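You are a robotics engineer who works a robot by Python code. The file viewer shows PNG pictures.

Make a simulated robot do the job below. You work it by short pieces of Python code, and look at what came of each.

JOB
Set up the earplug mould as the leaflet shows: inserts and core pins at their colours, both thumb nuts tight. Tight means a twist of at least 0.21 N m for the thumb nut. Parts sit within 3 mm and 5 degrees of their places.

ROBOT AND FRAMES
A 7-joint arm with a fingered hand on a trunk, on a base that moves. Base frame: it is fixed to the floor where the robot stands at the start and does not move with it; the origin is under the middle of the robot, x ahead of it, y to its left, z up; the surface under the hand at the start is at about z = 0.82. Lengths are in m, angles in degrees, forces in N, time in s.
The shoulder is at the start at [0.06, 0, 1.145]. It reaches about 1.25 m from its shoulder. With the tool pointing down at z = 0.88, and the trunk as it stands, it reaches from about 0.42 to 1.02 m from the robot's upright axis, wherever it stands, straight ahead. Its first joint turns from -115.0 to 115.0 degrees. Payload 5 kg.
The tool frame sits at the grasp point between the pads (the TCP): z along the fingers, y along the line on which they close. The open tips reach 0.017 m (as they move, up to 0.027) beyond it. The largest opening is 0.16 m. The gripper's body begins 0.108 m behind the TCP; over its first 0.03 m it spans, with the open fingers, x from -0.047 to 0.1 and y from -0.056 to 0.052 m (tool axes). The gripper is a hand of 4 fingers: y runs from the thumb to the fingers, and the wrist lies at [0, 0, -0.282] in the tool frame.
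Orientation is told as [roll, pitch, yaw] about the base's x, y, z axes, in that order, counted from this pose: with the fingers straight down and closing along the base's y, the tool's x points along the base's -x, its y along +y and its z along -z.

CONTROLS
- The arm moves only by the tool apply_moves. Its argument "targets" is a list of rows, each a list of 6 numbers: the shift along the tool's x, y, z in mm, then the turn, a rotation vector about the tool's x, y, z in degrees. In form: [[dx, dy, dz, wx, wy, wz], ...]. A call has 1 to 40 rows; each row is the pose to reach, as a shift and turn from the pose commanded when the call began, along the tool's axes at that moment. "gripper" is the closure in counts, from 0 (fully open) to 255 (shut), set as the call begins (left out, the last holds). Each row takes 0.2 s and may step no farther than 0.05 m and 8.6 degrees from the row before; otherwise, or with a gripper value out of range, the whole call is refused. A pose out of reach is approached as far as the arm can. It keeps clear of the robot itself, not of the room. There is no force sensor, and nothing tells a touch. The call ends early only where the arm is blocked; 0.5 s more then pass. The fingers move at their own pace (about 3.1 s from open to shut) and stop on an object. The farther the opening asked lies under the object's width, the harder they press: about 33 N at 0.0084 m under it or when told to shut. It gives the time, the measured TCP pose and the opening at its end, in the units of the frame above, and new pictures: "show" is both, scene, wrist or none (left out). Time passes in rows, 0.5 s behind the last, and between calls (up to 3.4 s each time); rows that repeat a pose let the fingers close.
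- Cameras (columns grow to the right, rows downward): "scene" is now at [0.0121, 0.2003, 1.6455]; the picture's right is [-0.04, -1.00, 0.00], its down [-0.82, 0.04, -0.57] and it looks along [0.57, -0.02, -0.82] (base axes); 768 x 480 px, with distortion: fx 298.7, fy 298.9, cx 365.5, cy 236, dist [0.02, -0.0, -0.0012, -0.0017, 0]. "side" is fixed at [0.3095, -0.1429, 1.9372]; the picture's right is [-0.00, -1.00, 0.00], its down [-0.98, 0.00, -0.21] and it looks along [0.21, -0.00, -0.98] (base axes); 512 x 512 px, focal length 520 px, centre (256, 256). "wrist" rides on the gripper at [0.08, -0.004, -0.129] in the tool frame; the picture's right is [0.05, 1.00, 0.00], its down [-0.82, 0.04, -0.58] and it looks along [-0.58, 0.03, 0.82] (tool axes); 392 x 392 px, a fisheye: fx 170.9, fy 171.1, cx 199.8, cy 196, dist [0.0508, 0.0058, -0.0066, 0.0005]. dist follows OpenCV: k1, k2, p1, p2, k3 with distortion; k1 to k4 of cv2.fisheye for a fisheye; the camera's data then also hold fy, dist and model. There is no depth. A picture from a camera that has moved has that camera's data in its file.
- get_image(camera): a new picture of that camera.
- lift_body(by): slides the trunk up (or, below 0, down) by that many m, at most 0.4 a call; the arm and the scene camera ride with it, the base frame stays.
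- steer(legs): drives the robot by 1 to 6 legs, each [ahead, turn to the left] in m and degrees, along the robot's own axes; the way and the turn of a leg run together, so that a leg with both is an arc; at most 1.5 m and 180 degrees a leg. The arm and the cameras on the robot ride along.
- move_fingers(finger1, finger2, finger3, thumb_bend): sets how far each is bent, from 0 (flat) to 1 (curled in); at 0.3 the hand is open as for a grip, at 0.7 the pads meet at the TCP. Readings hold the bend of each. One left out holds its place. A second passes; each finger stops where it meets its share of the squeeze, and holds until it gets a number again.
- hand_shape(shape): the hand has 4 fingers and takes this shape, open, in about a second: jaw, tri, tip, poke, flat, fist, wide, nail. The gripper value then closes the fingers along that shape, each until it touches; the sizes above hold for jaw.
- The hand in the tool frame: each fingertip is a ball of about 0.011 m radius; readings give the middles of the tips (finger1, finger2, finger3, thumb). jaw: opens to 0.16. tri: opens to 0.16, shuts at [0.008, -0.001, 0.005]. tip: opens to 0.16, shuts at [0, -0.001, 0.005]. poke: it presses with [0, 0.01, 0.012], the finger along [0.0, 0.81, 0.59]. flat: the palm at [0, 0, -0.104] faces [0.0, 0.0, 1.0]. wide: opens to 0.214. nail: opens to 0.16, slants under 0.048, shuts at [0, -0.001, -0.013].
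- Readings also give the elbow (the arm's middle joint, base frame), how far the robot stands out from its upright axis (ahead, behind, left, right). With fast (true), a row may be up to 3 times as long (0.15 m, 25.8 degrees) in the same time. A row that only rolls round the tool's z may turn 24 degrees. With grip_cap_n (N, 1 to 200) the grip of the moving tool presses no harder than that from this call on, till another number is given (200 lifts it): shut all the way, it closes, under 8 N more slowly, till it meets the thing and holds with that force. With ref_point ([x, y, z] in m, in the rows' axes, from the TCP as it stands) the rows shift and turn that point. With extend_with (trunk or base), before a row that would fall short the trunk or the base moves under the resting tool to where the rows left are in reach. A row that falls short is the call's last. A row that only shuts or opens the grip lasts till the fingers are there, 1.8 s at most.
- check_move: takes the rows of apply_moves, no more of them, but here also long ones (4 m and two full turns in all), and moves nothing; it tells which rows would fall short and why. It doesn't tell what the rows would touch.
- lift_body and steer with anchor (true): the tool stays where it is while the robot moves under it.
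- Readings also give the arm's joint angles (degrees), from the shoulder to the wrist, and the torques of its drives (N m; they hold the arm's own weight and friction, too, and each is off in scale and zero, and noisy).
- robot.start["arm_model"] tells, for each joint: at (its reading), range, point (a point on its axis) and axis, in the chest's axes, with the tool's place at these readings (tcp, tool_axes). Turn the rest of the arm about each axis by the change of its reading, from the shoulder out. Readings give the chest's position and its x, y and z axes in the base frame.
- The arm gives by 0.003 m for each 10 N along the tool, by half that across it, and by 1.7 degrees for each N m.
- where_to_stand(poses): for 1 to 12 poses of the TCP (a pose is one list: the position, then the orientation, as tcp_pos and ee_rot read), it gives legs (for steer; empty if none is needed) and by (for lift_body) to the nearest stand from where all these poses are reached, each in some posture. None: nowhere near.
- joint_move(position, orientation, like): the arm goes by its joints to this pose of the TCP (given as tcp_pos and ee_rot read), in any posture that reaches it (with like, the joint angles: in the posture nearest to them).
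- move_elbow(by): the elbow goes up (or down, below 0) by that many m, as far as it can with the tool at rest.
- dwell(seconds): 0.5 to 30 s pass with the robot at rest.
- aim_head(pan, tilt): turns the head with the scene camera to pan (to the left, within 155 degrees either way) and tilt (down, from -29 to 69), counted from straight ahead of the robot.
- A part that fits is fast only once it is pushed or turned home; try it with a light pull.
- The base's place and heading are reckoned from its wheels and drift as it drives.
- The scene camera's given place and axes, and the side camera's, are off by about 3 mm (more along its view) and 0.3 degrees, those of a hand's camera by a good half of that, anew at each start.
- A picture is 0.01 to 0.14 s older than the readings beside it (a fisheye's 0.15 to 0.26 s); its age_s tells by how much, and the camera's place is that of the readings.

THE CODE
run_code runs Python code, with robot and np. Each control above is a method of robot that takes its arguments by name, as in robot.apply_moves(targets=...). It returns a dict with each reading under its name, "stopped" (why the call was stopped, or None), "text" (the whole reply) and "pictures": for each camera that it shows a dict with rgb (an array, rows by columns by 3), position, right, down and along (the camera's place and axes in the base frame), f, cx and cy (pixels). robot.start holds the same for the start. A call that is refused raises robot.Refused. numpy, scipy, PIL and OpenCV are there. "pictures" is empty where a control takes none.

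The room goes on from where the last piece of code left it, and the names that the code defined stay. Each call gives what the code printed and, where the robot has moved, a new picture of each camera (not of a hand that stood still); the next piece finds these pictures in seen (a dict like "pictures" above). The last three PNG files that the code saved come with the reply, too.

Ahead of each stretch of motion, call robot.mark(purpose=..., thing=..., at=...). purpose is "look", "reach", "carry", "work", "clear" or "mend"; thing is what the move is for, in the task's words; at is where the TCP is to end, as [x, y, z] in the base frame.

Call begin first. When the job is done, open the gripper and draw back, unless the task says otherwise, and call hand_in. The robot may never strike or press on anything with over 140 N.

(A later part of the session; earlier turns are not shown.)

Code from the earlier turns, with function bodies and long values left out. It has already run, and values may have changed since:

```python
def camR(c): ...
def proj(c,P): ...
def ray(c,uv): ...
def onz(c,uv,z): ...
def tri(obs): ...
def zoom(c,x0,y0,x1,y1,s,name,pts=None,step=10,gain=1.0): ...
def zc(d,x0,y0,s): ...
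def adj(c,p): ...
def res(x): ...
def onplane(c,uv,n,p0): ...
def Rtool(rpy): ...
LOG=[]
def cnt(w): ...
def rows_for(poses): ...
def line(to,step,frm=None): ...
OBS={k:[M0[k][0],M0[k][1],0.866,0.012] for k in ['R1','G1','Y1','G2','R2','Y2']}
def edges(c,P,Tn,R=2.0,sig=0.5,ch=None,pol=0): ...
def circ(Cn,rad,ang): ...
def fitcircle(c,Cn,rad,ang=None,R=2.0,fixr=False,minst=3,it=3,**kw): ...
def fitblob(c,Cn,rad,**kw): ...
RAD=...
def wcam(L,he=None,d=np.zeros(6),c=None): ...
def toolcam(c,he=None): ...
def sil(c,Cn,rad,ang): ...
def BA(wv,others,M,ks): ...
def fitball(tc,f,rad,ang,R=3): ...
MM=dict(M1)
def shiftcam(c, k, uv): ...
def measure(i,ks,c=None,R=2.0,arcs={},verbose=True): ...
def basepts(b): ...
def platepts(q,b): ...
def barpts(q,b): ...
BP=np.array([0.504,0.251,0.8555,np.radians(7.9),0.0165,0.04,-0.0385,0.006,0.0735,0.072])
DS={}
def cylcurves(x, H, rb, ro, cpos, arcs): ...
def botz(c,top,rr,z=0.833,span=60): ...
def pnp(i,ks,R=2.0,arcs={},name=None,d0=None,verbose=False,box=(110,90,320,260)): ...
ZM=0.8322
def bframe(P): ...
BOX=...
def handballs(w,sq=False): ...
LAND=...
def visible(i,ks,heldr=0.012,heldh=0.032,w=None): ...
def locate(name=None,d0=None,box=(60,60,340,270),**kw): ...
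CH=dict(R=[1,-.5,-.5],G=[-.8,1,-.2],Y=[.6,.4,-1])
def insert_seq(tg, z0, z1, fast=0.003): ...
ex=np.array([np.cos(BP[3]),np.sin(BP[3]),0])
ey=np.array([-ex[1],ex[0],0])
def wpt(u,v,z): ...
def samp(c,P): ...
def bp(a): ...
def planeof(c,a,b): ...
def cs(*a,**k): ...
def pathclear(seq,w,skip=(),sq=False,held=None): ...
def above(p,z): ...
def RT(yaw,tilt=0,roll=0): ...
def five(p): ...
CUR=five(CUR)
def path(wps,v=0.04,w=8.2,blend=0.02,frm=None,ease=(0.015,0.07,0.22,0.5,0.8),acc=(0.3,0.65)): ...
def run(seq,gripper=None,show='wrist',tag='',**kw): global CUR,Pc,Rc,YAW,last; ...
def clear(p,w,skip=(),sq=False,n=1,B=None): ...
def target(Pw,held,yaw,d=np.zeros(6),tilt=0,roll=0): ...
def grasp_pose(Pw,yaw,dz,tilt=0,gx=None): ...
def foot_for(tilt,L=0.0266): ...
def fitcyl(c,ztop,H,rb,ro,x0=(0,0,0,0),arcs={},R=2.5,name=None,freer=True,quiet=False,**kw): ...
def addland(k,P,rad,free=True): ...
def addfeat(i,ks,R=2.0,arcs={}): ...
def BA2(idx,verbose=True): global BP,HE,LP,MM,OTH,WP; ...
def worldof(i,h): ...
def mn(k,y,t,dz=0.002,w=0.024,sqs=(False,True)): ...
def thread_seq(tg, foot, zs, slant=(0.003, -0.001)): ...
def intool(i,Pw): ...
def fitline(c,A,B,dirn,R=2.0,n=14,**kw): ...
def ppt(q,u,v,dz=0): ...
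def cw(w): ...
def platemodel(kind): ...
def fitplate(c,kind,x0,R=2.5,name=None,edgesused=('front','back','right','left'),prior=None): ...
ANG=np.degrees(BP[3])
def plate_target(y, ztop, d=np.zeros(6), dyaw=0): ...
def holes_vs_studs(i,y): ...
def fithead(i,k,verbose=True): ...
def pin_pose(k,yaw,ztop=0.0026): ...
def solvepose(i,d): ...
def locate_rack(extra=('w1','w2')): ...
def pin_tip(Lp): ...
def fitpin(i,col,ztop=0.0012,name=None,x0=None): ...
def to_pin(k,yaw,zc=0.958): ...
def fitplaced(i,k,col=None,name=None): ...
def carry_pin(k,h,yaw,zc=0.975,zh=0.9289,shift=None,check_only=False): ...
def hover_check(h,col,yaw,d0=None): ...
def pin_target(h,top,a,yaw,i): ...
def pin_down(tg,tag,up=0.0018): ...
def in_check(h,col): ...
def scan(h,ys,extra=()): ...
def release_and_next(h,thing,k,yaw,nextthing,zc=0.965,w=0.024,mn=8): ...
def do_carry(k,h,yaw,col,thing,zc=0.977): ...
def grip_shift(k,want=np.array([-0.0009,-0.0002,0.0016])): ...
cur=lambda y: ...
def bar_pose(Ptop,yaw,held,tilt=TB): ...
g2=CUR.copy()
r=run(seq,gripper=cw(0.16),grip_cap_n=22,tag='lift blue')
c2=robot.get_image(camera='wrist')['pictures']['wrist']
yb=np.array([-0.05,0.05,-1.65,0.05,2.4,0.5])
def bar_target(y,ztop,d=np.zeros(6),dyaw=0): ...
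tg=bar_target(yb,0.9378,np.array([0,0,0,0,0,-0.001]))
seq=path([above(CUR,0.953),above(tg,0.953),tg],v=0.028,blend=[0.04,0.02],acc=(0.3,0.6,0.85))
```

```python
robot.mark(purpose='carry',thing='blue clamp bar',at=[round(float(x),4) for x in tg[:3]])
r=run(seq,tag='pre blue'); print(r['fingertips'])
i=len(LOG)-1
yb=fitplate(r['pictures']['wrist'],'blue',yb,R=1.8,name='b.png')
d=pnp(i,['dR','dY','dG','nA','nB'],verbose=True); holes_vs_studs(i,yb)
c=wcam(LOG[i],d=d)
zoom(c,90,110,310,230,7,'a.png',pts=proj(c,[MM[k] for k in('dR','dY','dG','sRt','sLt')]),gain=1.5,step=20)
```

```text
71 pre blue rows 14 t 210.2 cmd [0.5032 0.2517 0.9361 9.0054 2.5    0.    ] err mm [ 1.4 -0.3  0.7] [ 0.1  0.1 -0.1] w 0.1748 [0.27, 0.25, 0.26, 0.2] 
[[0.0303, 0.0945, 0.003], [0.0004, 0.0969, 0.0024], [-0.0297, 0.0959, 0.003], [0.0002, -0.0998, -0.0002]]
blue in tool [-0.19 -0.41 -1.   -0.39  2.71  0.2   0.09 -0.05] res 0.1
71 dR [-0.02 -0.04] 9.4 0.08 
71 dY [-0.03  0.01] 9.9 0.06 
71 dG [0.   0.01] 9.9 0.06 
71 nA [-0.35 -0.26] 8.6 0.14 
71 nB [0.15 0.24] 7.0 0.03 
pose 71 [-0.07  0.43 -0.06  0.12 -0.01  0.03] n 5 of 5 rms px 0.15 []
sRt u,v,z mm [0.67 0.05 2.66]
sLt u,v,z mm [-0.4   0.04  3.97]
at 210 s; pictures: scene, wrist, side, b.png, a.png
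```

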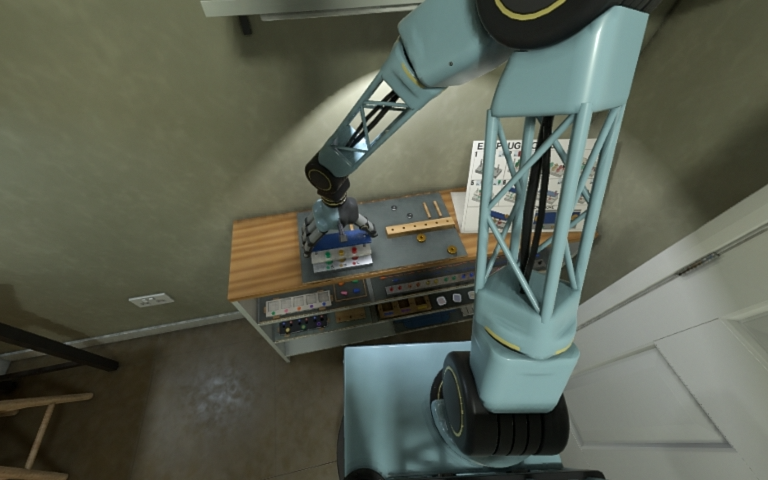

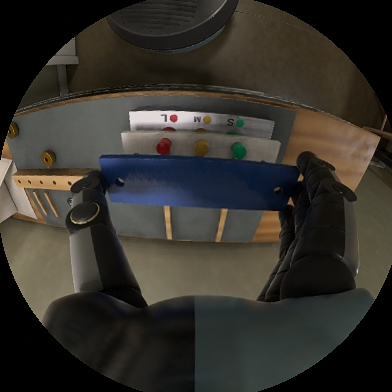

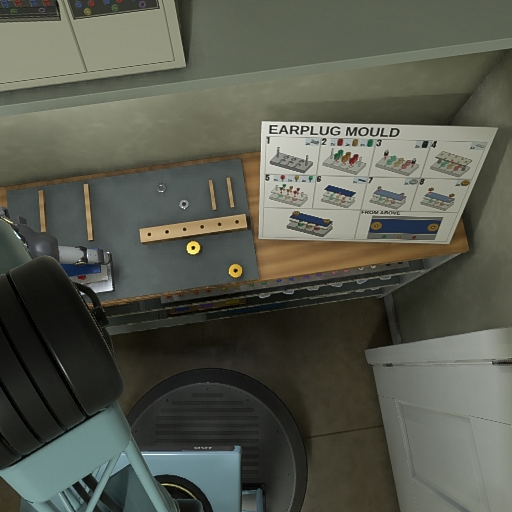

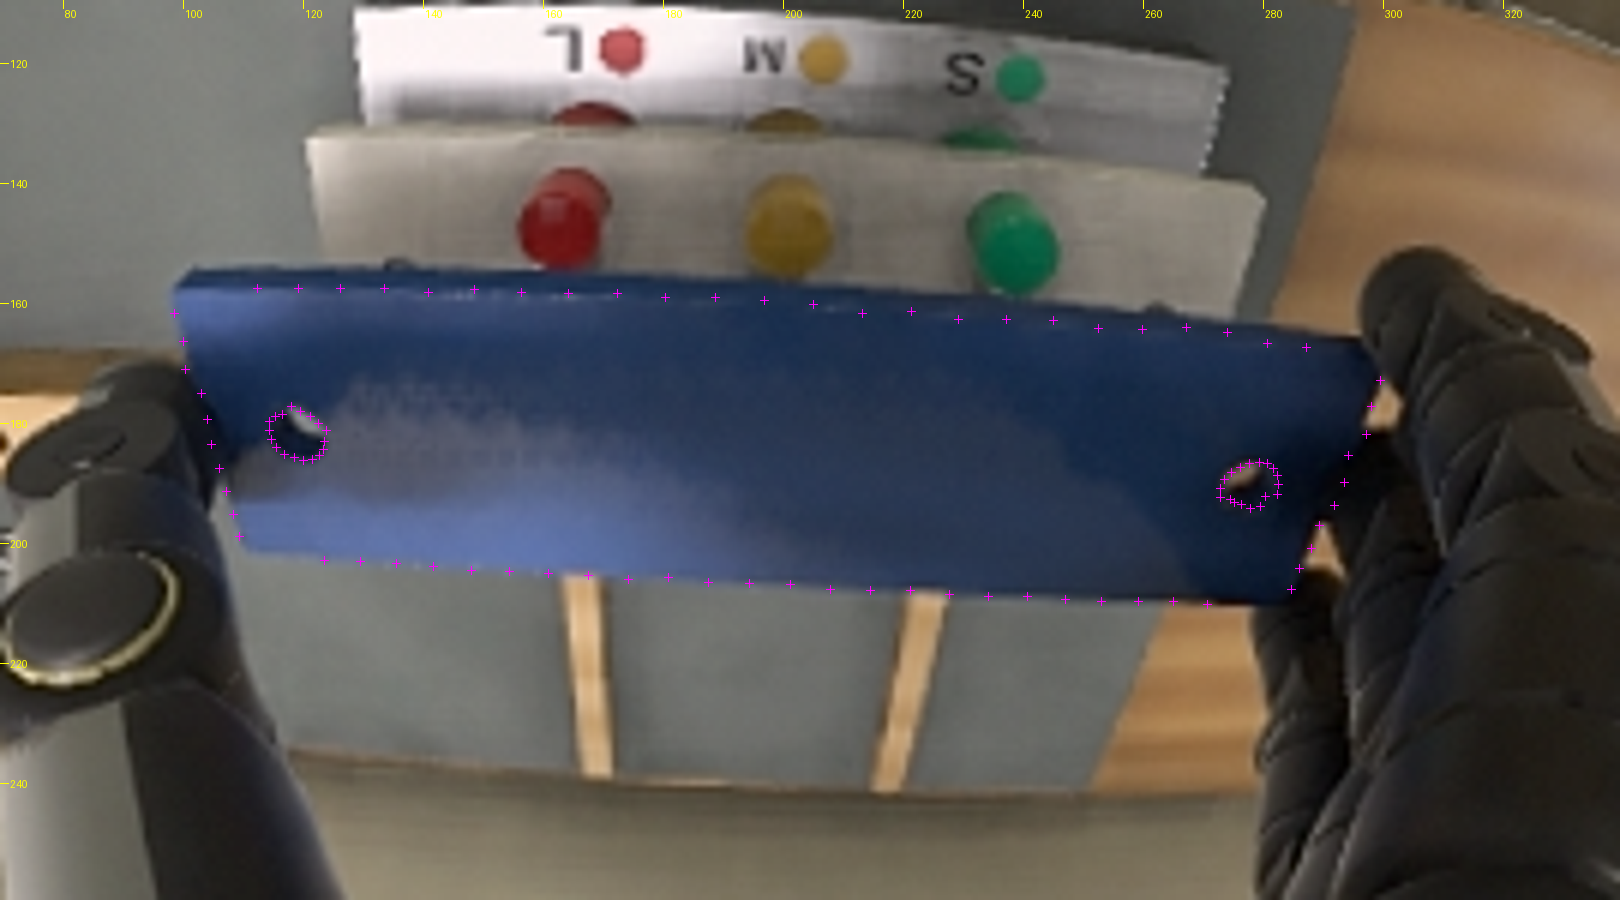

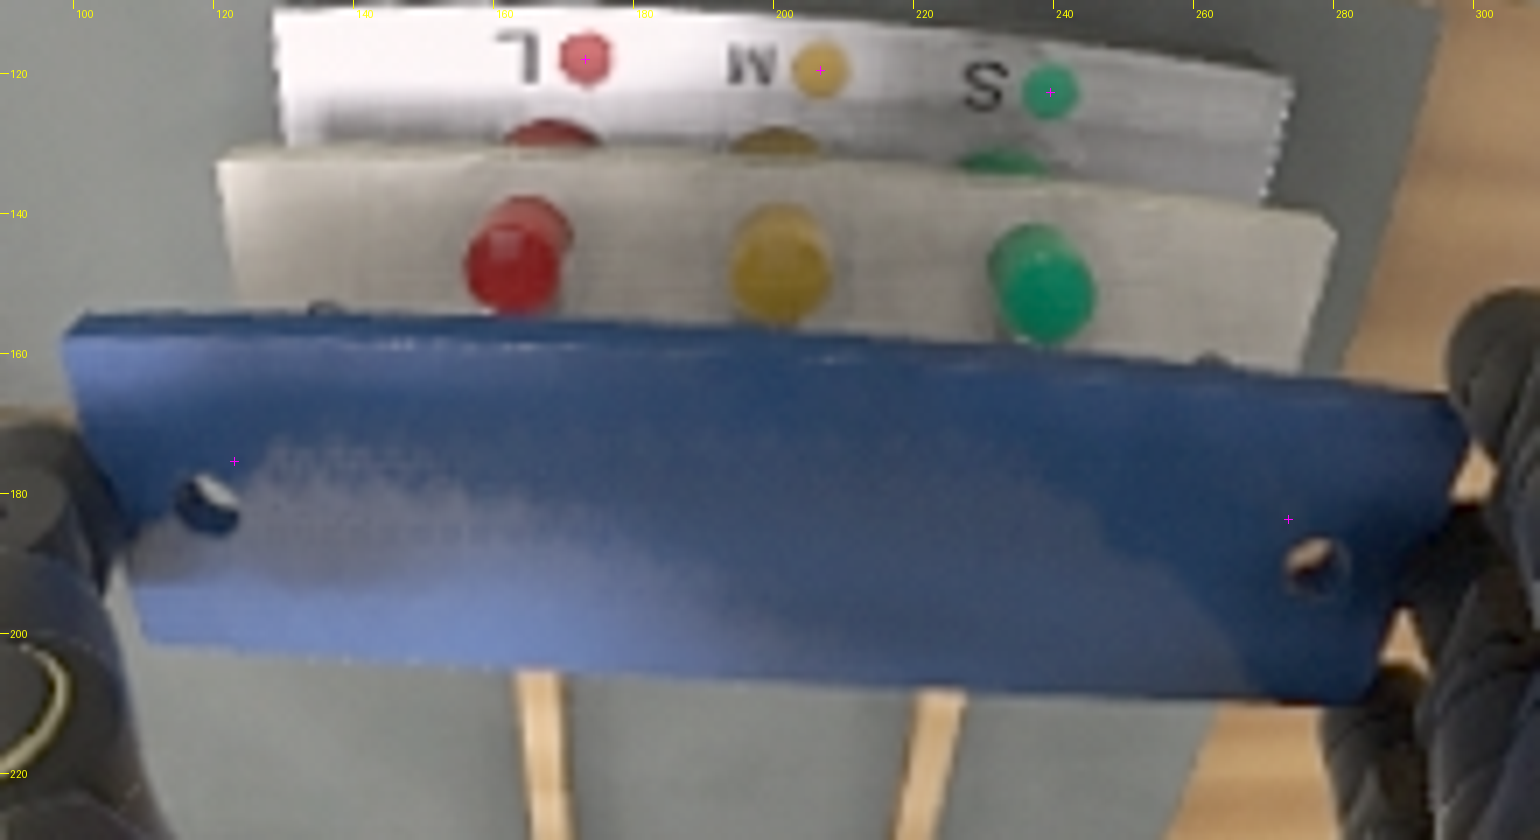

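```python
tg=CUR.copy(); tg[3]=8.63; tg[:3]-=ex*0.00013+ey*0.00005
seq=[np.r_[tg[:2],z,tg[3:]] for z in (0.9352,0.9338,0.9322,0.9303,0.9278,0.9250,0.9225,0.9210,0.9205)]
r=run(seq,tag='on blue'); print(r['fingertips'])
i=len(LOG)-1
yb=fitplate(r['pictures']['wrist'],'blue',yb,R=1.8)
d=pnp(i,['dR','dY','dG','nA','nB'],d0=DS[71]); holes_vs_studs(i,yb)
c=wcam(LOG[i],d=d)
zoom(c,90,110,310,230,7,'a.png',pts=proj(c,[MM[k] for k in('dR','dY','dG','sRt','sLt')]),gain=1.5,step=20)
```

```text
72 on blue rows 9 t 212.1 cmd [0.503  0.2516 0.9205 8.63   2.5    0.    ] err mm [2.6 0.4 0.8] [-0.1  0.1 -0.1] w 0.1748 [0.27, 0.25, 0.26, 0.2] 
[[0.0303, 0.0945, 0.003], [0.0004, 0.0969, 0.0024], [-0.0297, 0.0959, 0.003], [0.0002, -0.0998, -0.0002]]
blue in tool [ 0.37 -1.14 -1.56 -1.16  1.74 -0.12  0.1  -0.51] res 0.13
pose 72 [-0.27  0.44  1.24  0.08 -0.04 -0.2 ] n 5 of 5 rms px 0.09 []
sRt u,v,z mm [ -0.44  -0.58 -12.08]
sLt u,v,z mm [-0.83 -0.61 -8.91]
at 212 s; pictures: scene, wrist, side, a.png
```

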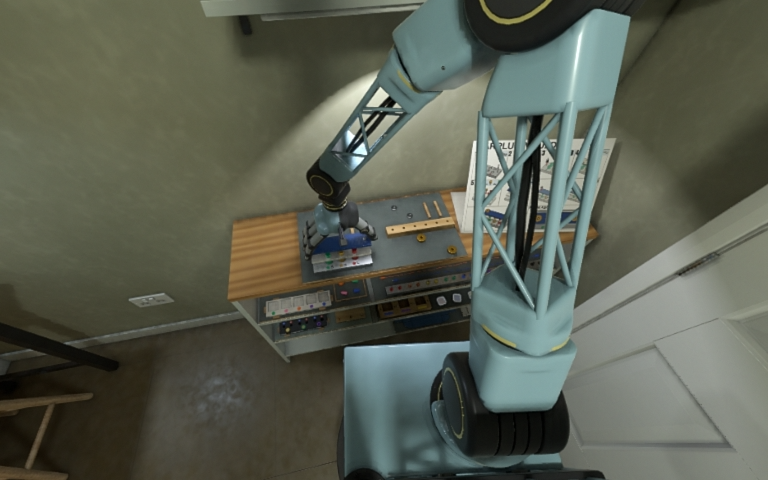

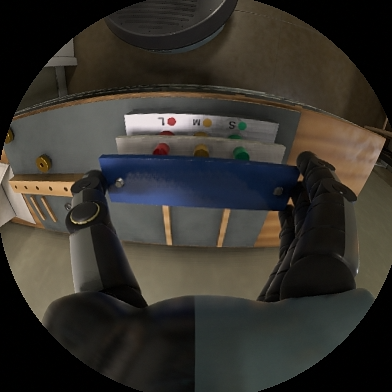

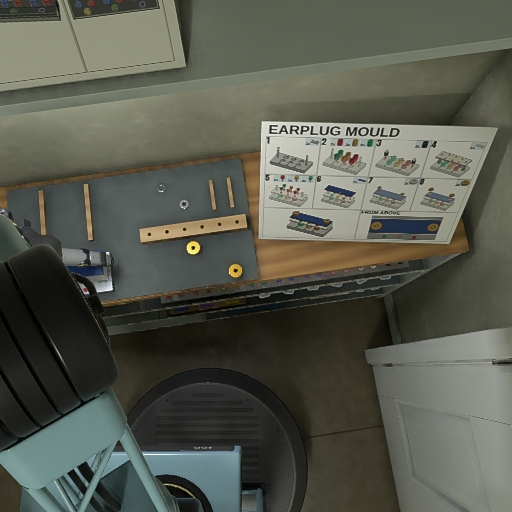

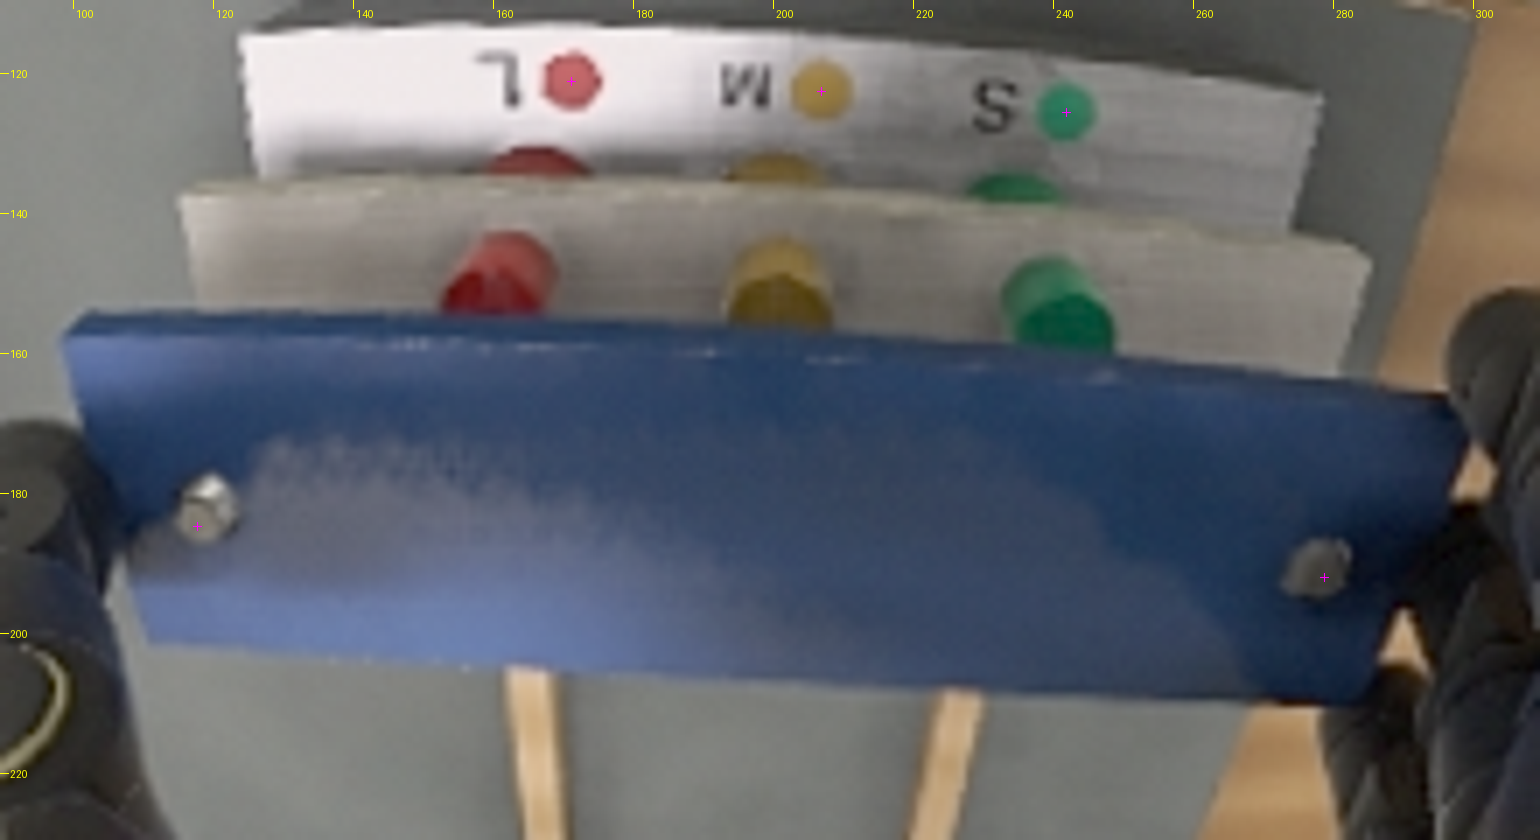

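```python
y71=np.array([-0.19,-0.41,-1.0,-0.39,2.71,0.2]); holes_vs_studs(72,y71)
tg=CUR.copy(); tg[:3]+=ex*0.0001
seq=[np.r_[tg[:2],z,tg[3:]] for z in (0.9190,0.9165,0.9140,0.9118,0.9096,0.9075,0.9060,0.9054)]
r=run(seq,tag='low blue'); print(r['fingertips'])
i=len(LOG)-1
yb=fitplate(r['pictures']['wrist'],'blue',y71,R=1.8)
d=pnp(i,['dR','dY','dG','nA','nB'],d0=DS[72]); holes_vs_studs(i,y71); print(worldof(i,y71[:3]/1e3))
c=wcam(LOG[i],d=d)
zoom(c,90,110,310,230,7,'a.png',pts=proj(c,[MM[k] for k in('dR','dY','dG','sRt','sLt')]),gain=1.5,step=20)
```

```text
sRt u,v,z mm [ -0.43   0.03 -11.63]
sLt u,v,z mm [  0.06   0.03 -10.43]
73 low blue rows 8 t 213.9 cmd [0.5031 0.2516 0.9054 8.63   2.5    0.    ] err mm [ 1.2 -0.7 -0.6] [-0.1  0.1 -0.1] w 0.1754 [0.27, 0.25, 0.26, 0.18] 
[[0.0303, 0.0945, 0.003], [0.0004, 0.0969, 0.0024], [-0.0297, 0.0959, 0.003], [0.0002, -0.0998, -0.0002]]
blue in tool [ 0.26 -1.18 -1.42 -1.2   2.18 -0.24 -0.34 -0.35] res 0.12
pose 73 [ 0.18  0.41  0.27  0.09  0.03 -0.17] n 4 of 5 rms px 0.05 ['nA']
sRt u,v,z mm [  0.14  -0.06 -27.73]
sLt u,v,z mm [  0.56  -0.07 -26.47]
[0.5035 0.2517 0.9067]
at 214 s; pictures: scene, wrist, side, a.png
```

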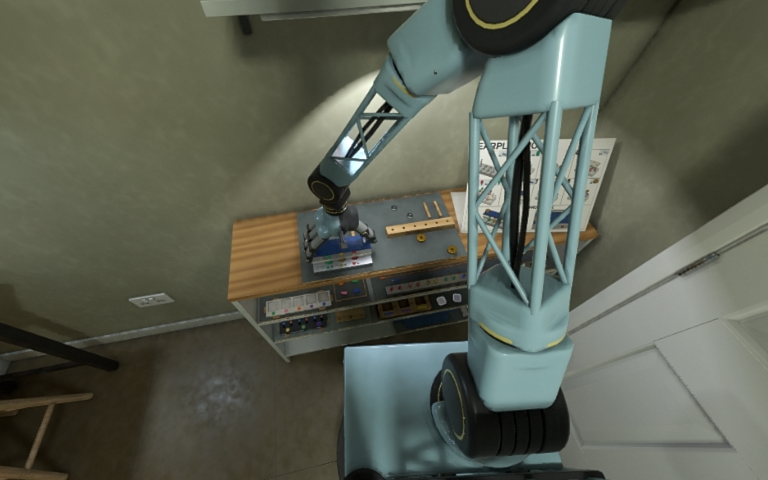

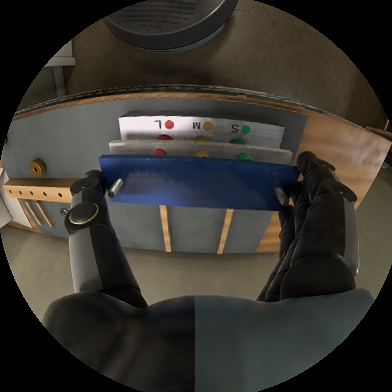

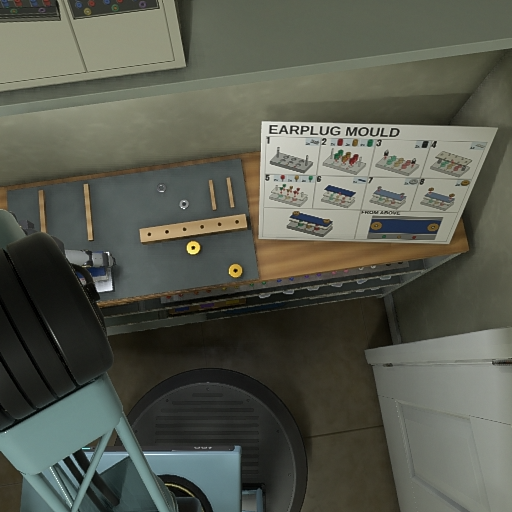

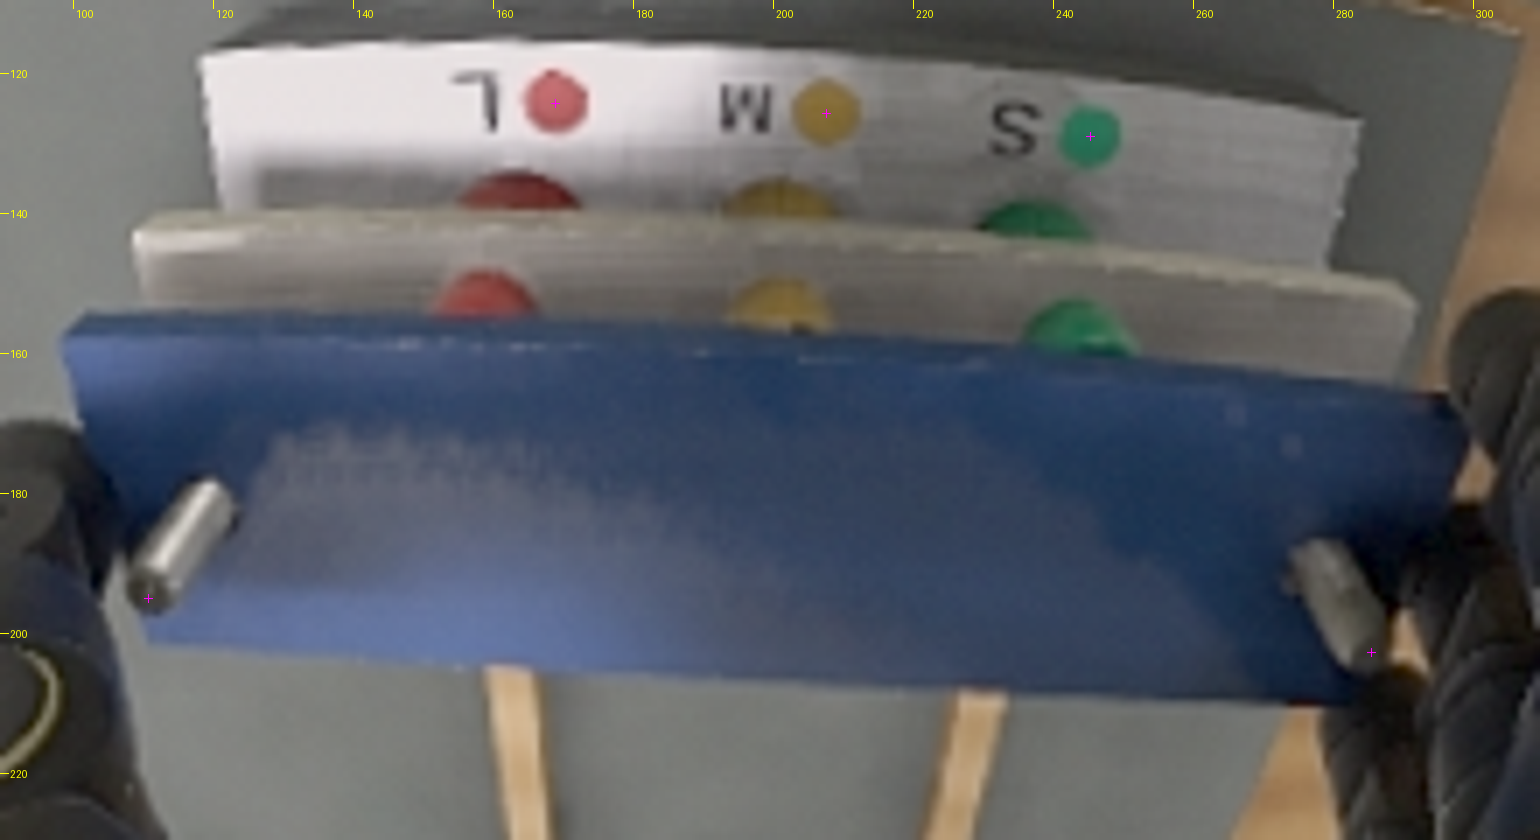

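```python
up=above(CUR,0.960)
robot.mark(purpose='clear',thing='blue clamp bar',at=[round(float(x),4) for x in up[:3]])
seq=[CUR.copy()]+[above(CUR,z) for z in (0.912,0.927,0.946,0.957,0.960)]
r=run(seq,gripper=cw(0.197),tag='off blue')
i=len(LOG)-1
robot.mark(purpose='reach',thing='washer',at=[round(float(x),4) for x in MM['w1']])
r2=robot.hand_shape(shape='nail'); print(r2['text'])
d=pnp(i,['dR','dY','dG','sRt','sLt','nB'])
h0=intool(i,[BP[0],BP[1],0.9056]); print(h0)
yb=fitplate(r['pictures']['wrist'],'blue',np.r_[h0*1e3,0,2.5,0],R=1.8,name='a.png'); holes_vs_studs(i,yb); print(worldof(i,yb[:3]/1e3))
```

```text
74 off blue rows 6 t 216.6 cmd [0.5031 0.2516 0.96   8.63   2.5    0.    ] err mm [ 0.8  0.7 -0.1] [-0.1  0.1 -0.1] w 0.1971 [0.16, 0.16, 0.16, 0.0] 
time_s: 217.5
tcp_pos: [0.5039, 0.2521, 0.9596]
ee_rot: [-0.1, -2.4, 8.5]
grip_width: 0.16
shape: nail
bend: [0.02, 0.29, 0.04, 0.28]
fingertips: [[0.0298, 0.1237, -0.0154], [0.0001, 0.0907, 0.006], [-0.0297, 0.1231, -0.0132], [-0.0001, -0.0927, 0.0039]]
joint angles: [3.6, 24.0, 39.0, 126.7, -28.2, 35.2, -42.5]
joint torques: [0.34, -24.73, 5.88, -11.88, 0.13, -0.04, -0.24]
elbow: [0.2957, 0.0142, 1.5862]
trunk travel left (down, up): [-0.5, 0.49]
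robot x, y, heading: [-0.0016, -0.0015, -0.0]
stands out: [0.559, 0.31, 0.394, 0.35]
chest position: [-0.0003, 0.0015, 1.1443]
chest axes: [[1.0, 0.0, -0.0001], [0.0, 1.0, -0.0001], [0.0001, 0.0001, 1.0]]
head pan, tilt: [-2.5, 55.0]
pose 74 [0.21 0.01 0.35 0.18 0.39 0.02] n 5 of 6 rms px 0.09 ['sLt']
[ 0.0022 -0.0001  0.0547]
blue in tool [ 2.34  0.29 55.89  0.77  1.65  0.61 -1.85  1.17] res 0.14
sRt u,v,z mm [ -0.5    0.33 -28.7 ]
sLt u,v,z mm [  0.55   0.32 -30.03]
[0.503  0.2521 0.9044]
at 218 s; pictures: scene, wrist, side, a.png
```

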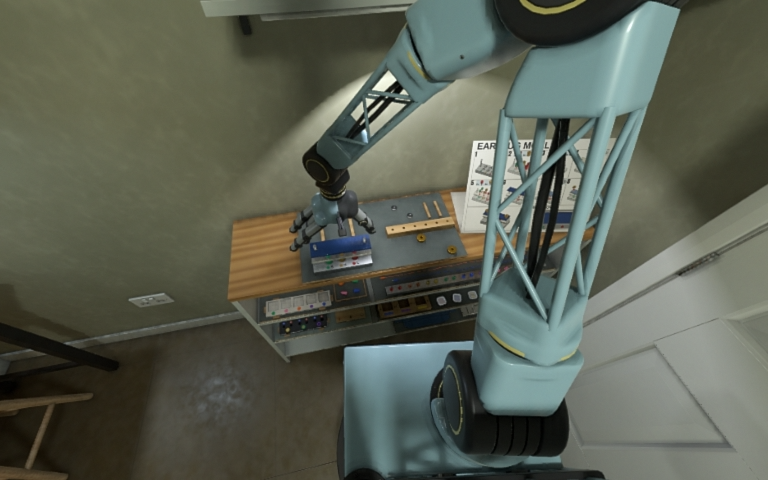

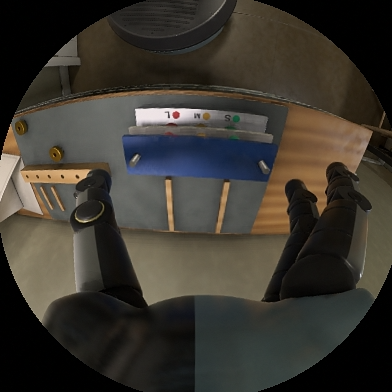

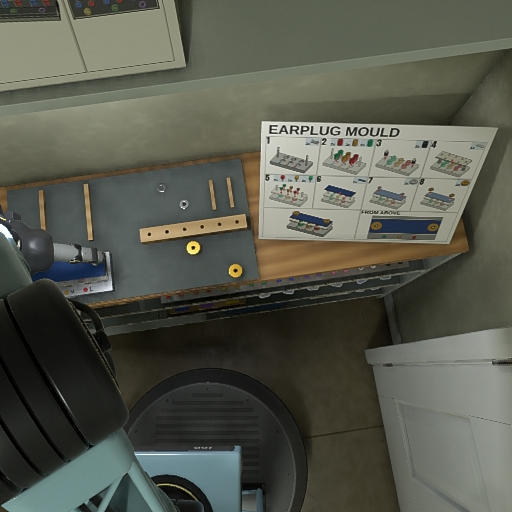

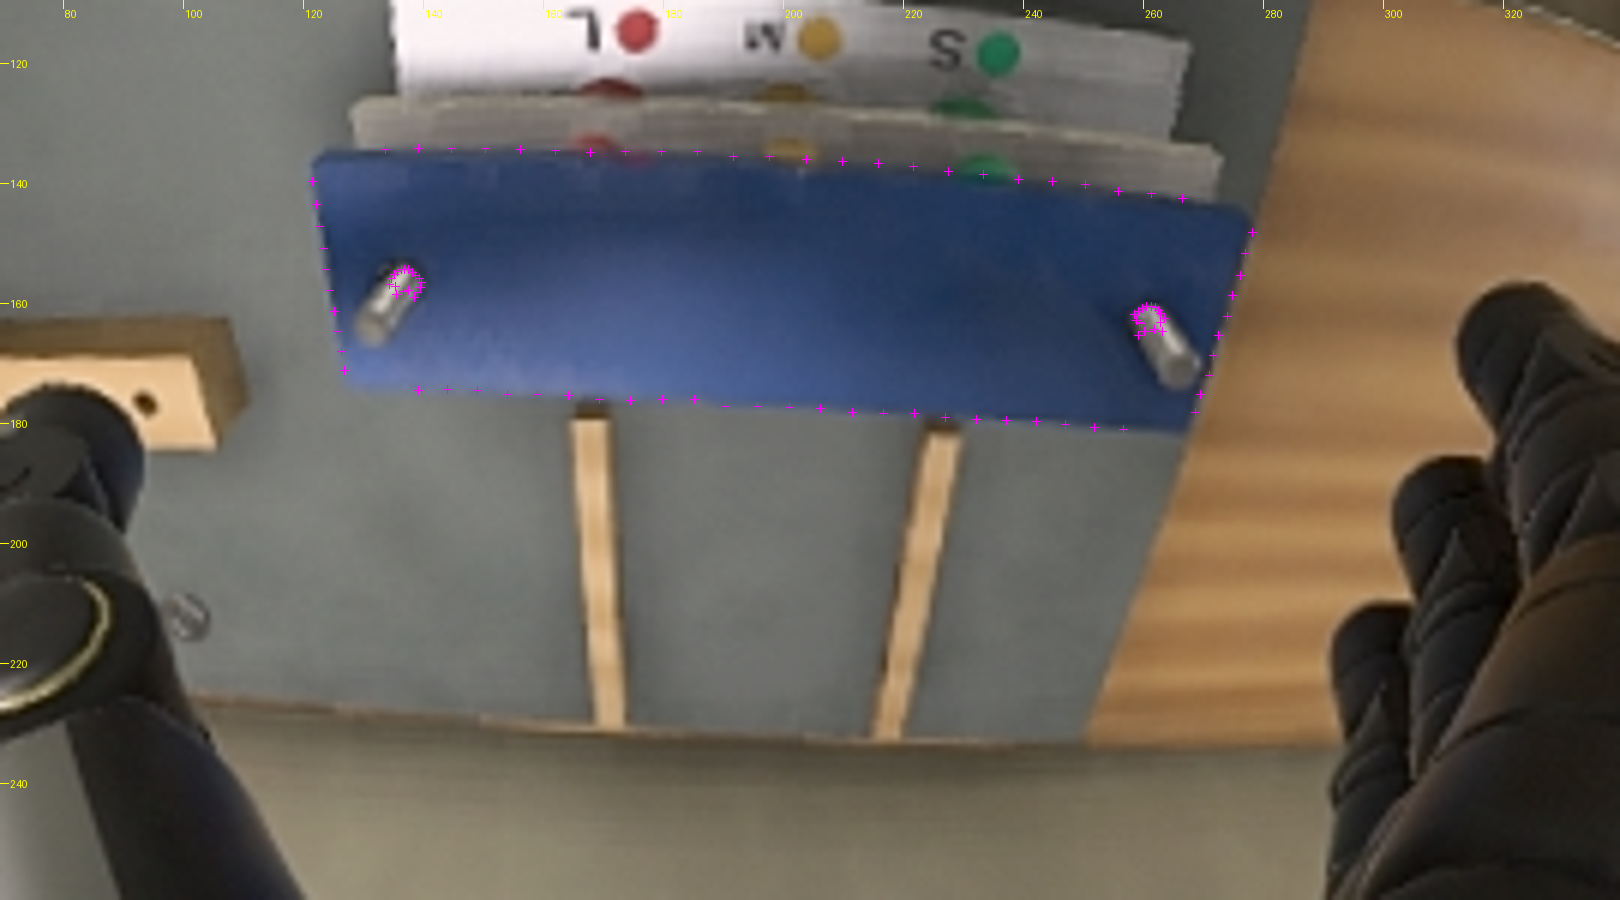

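```python
BOX['bar']=[-0.025,0.025,-0.09,0.09,0.9056]
for k in list(OBS):
    if k.startswith('pH'): OBS.pop(k)
BOX['sticks']=[0.105,0.175,-0.372,-0.312,0.8436]
TW=4.0
hv=np.r_[MM['w1']+np.array([0,0,0.026])-RT(6,TW,0)@np.array([0,-0.001,0]),6,TW,0]; print(hv)
seq=path([np.r_[0.60,0.155,0.958,7,3,0],above(hv,0.915),hv],v=0.034,blend=[0.05,0.04])
a_=CUR; t=0
for s_ in seq:
    out=[]
    for f in(.25,.5,.75,1):
        out.append(clear(a_+(s_-a_)*f,max(0.031,0.16-0.045*(t+0.2*f)))[0])
    t+=0.2; a_=s_; print(s_.round(4),min(out))
```

```text
[0.7016 0.0655 0.8616 6.     4.     0.    ]
[0.5103 0.2445 0.9599 8.509  2.5371 0.    ] (17, 'sLt')
[0.5259 0.2289 0.9595 8.247  2.6175 0.    ] (18, 'sLt')
[0.5499 0.205  0.959  7.8438 2.7412 0.    ] (31, 'sLt')
[0.5739 0.1812 0.9583 7.4448 2.8682 0.    ] (37, 'sLt')
[0.5981 0.1578 0.9548 7.088  3.0277 0.    ] (51, 'bar')
[0.6225 0.1354 0.948  6.7877 3.2268 0.    ] (58, 'bar')
[0.6467 0.1139 0.9382 6.5404 3.4596 0.    ] (65, 'bar')
[0.6709 0.0926 0.928  6.3022 3.6978 0.    ] (47, 'wall')
[0.6934 0.0728 0.9128 6.0813 3.9187 0.    ] (27, 'wall')
[0.7016 0.0655 0.8889 6.0003 3.9997 0.    ] (20, 'wall')
[0.7016 0.0655 0.8719 6.     4.     0.    ] (20, 'wall')
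[0.7016 0.0655 0.8645 6.     4.     0.    ] (15, 'mat')
[0.7016 0.0655 0.8621 6.     4.     0.    ] (13, 'mat')
[0.7016 0.0655 0.8616 6.     4.     0.    ] (12, 'mat')
at 218 s; pictures: none, as the robot has not moved
```

```python
robot.mark(purpose='reach',thing='washer',at=[round(float(x),4) for x in MM['w1']])
r=run(seq,gripper=cnt(0.031),tag='over w1'); print(r['fingertips'])
i=len(LOG)-1; RAD.update(w1=.0105,w2=.0105)
d=pnp(i,['w1','w2','nB'],verbose=True)
c=wcam(LOG[i],d=d)
tips=LOG[i]['P']+np.array(r['fingertips'])@LOG[i]['R'].T
zoom(c,130,120,290,240,9,'a.png',pts=np.vstack([proj(c,[MM['w1']]),proj(toolcam(r['pictures']['wrist']),np.array(r['fingertips']))]),gain=1.8,step=20)
```

```text
75 over w1 rows 14 t 220.8 cmd [0.7016 0.0655 0.8616 6.     4.     0.    ] err mm [1.5 0.9 0.2] [ 0.  -0.1  0.1] w 0.0306 [0.02, 0.68, 0.02, 0.52] 
[[0.0303, 0.1225, -0.0127], [-0.0011, 0.0263, -0.0105], [-0.0303, 0.1249, -0.0155], [0.0005, -0.0295, -0.0128]]
75 w1 [-0.06  0.06] 21.0 0.15 
75 w2 [ 0.03 -0.08] 20.3 0.08 
75 nB [ -2.8  -11.26] 29.7 0.09 REJ
pose 75 [ 0.64  0.43  0.19 -0.04  0.02  0.24] n 2 of 3 rms px 0.06 ['nB']
at 221 s; pictures: scene, wrist, side, a.png
```

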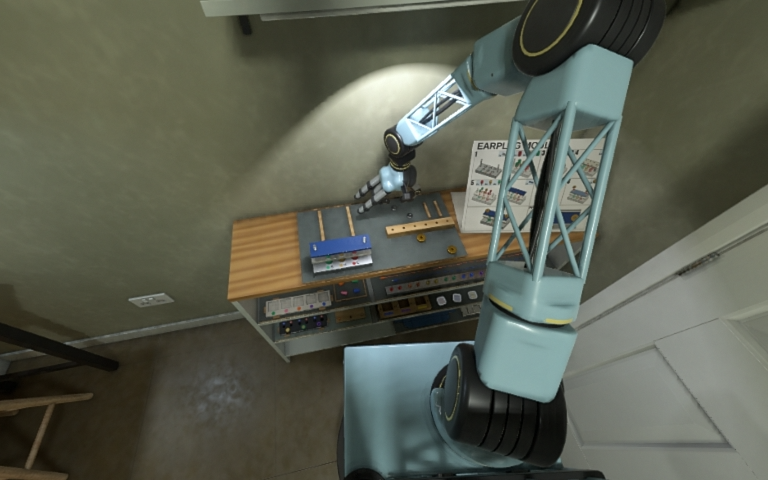

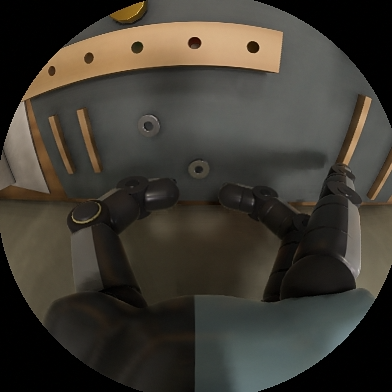

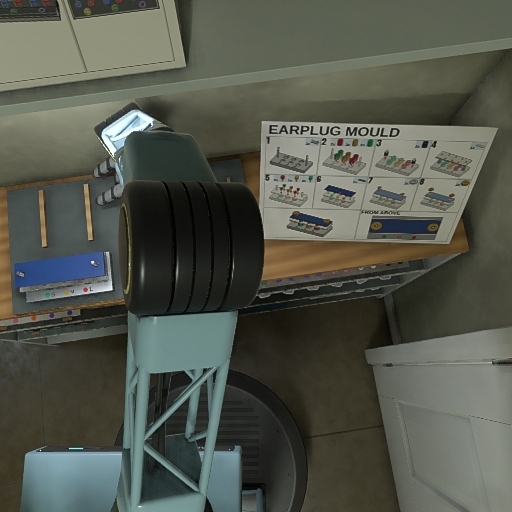

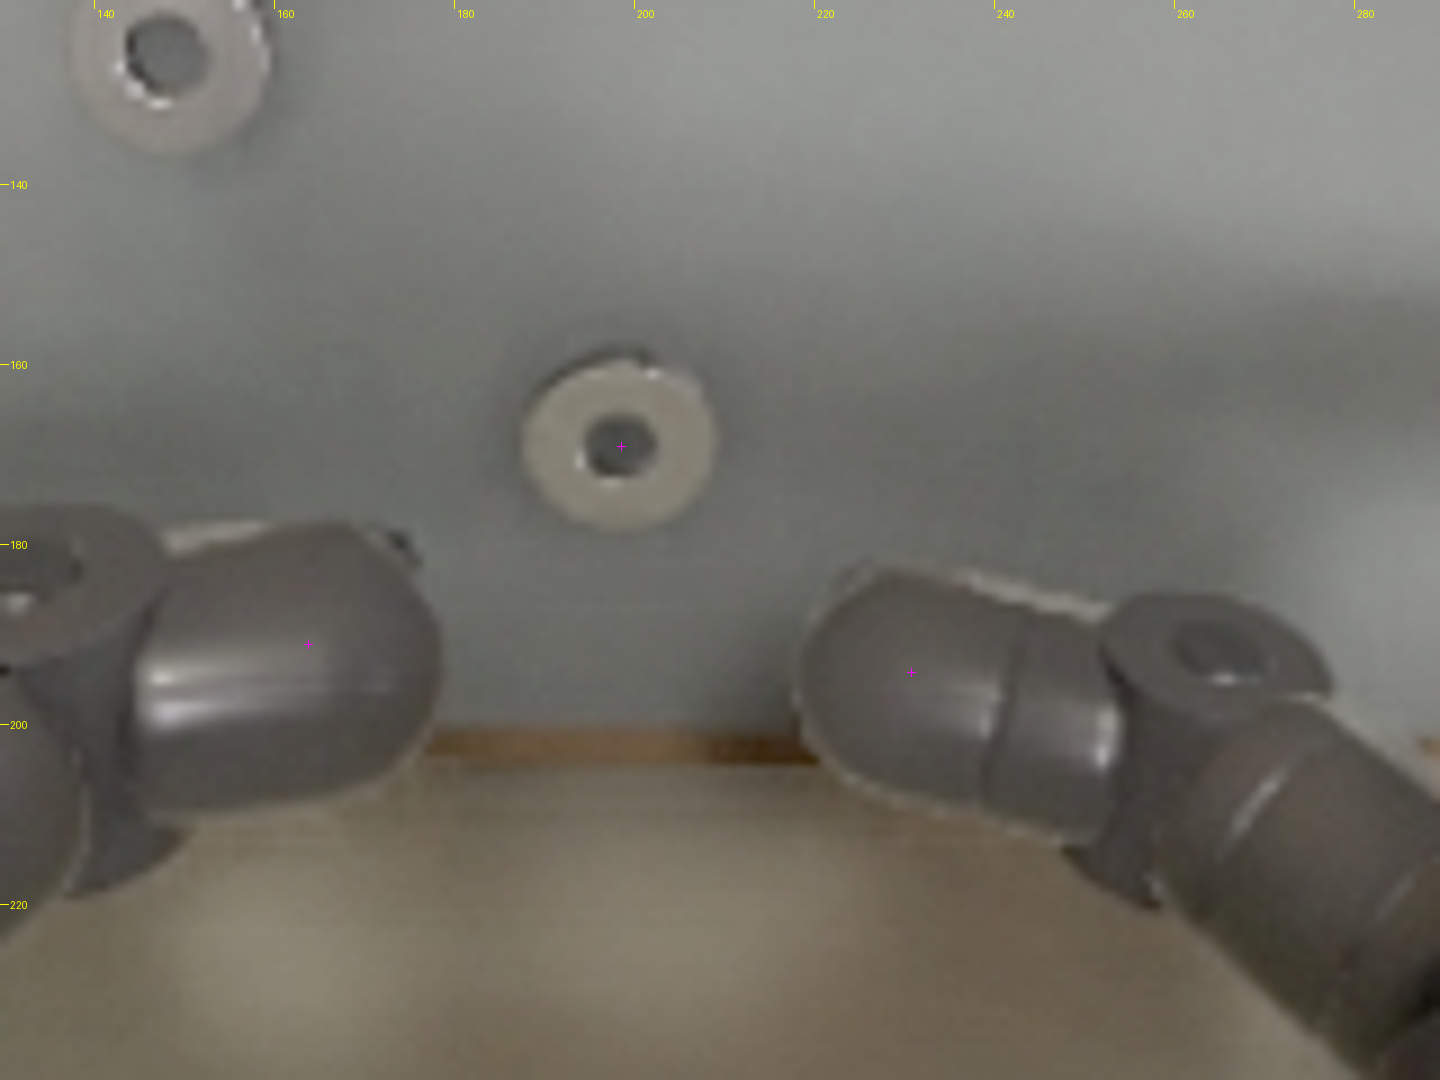

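```python
tc=toolcam(LOG[75]['r']['pictures']['wrist'])
for nm,uv in(('thumb nail corner',(176.3,182.0)),('thumb nail front',(173.5,178.7)),('finger nail',(224.5,182.3)),('finger nail2',(222.0,184.5))):
    rr=ray(tc,np.array([uv]))[0]
    for z in(-0.003,-0.001,0.001):
        print(nm,((tc['position']+rr*(z-tc['position'][2])/rr[2])*1e3).round(1))
print('washer in tool',(intool(75,MM['w1'])*1e3).round(2),ZM)
zoom(LOG[75]['r']['pictures']['wrist'],160,165,240,205,18,'a.png',gain=2.2,step=5)
```

```text
thumb nail corner [  3.8 -20.2  -3. ]
thumb nail corner [  2.6 -20.4  -1. ]
thumb nail corner [  1.4 -20.7   1. ]
thumb nail front [  6.9 -22.5  -3. ]
thumb nail front [  5.8 -22.8  -1. ]
thumb nail front [  4.6 -23.1   1. ]
finger nail [ 5.7 20.9 -3. ]
finger nail [ 4.6 21.3 -1. ]
finger nail [ 3.4 21.7  1. ]
finger nail2 [ 3.4 19.  -3. ]
finger nail2 [ 2.2 19.4 -1. ]
finger nail2 [ 1.  19.7  1. ]
washer in tool [ 2.5  -1.34 26.08] 0.8322
at 221 s; pictures: a.png
```

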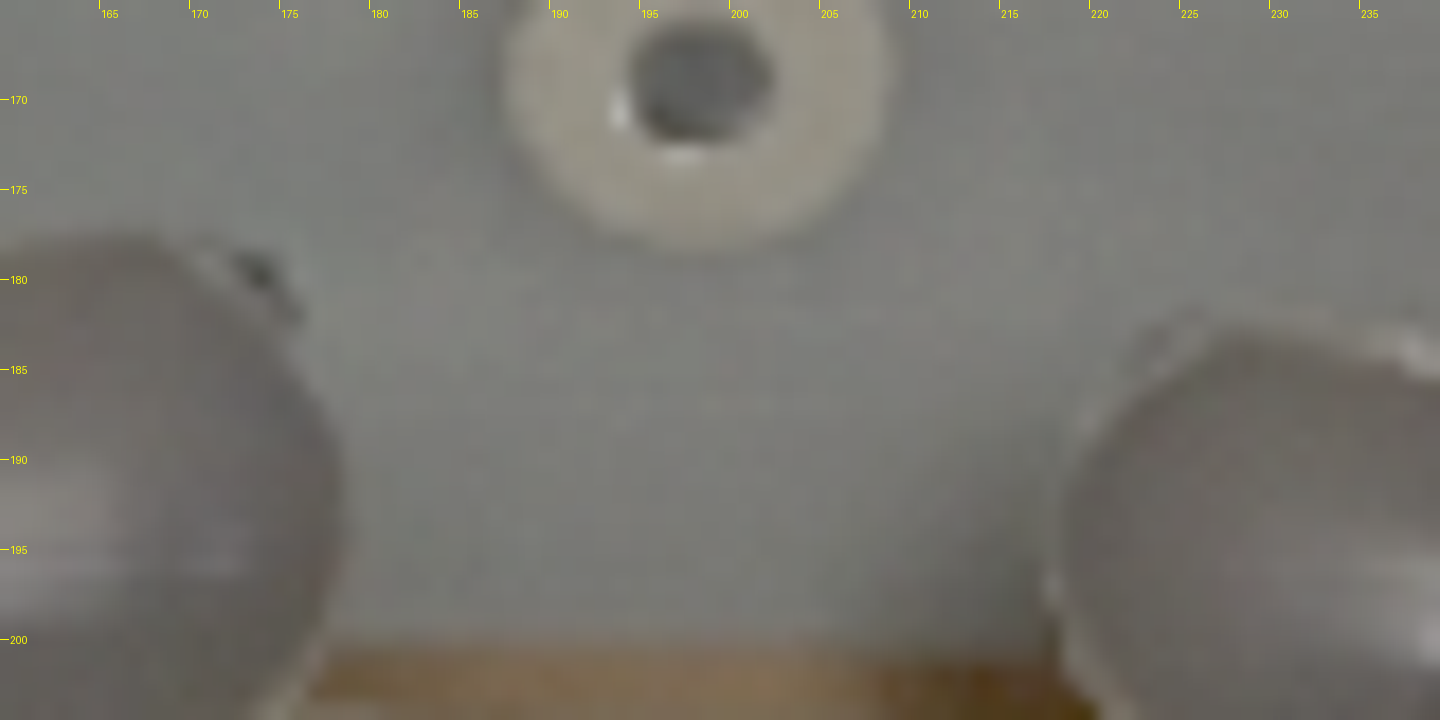

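```python
RW=-0.6
gw=target([MM['w1'][0],MM['w1'][1],ZM],np.array([-0.0012,-0.0005,0.0004]),6,DS[75],tilt=TW,roll=RW); print(gw)
robot.mark(purpose='reach',thing='washer',at=[round(float(x),4) for x in gw[:3]])
seq=[np.r_[gw[:2],z,gw[3:]] for z in (0.856,0.848,0.841,0.8365,0.8340,gw[2])]
r=run(seq,tag='at w1'); print(r['fingertips'])
i=len(LOG)-1
d=pnp(i,['w1','w2'],d0=DS[75],verbose=True); print('washer in tool',(intool(i,MM['w1'])*1e3).round(2))
zoom(r['pictures']['wrist'],150,150,250,220,14,'a.png',gain=2.0,step=10)
```

```text
[ 0.6998  0.0645  0.8325  6.      4.     -0.6   ]
76 at w1 rows 6 t 222.4 cmd [ 0.6998  0.0645  0.8325  6.      4.     -0.6   ] err mm [ 2.  -0.9  1.2] [-0.2 -0.1 -0. ] w 0.0309 [0.02, 0.68, 0.02, 0.52] 
[[0.0303, 0.1225, -0.0127], [-0.0011, 0.0263, -0.0105], [-0.0303, 0.1249, -0.0155], [0.0001, -0.0293, -0.0136]]
76 w1 [-0.07  0.06] 21.0 0.09 
76 w2 [ 0.06 -0.04] 20.4 0.07 
pose 76 [-0.3  -0.07  0.21 -0.07  0.05  0.24] n 2 of 2 rms px 0.06 []
washer in tool [-2.41 -0.08 -2.73]
at 222 s; pictures: scene, wrist, side, a.png
```

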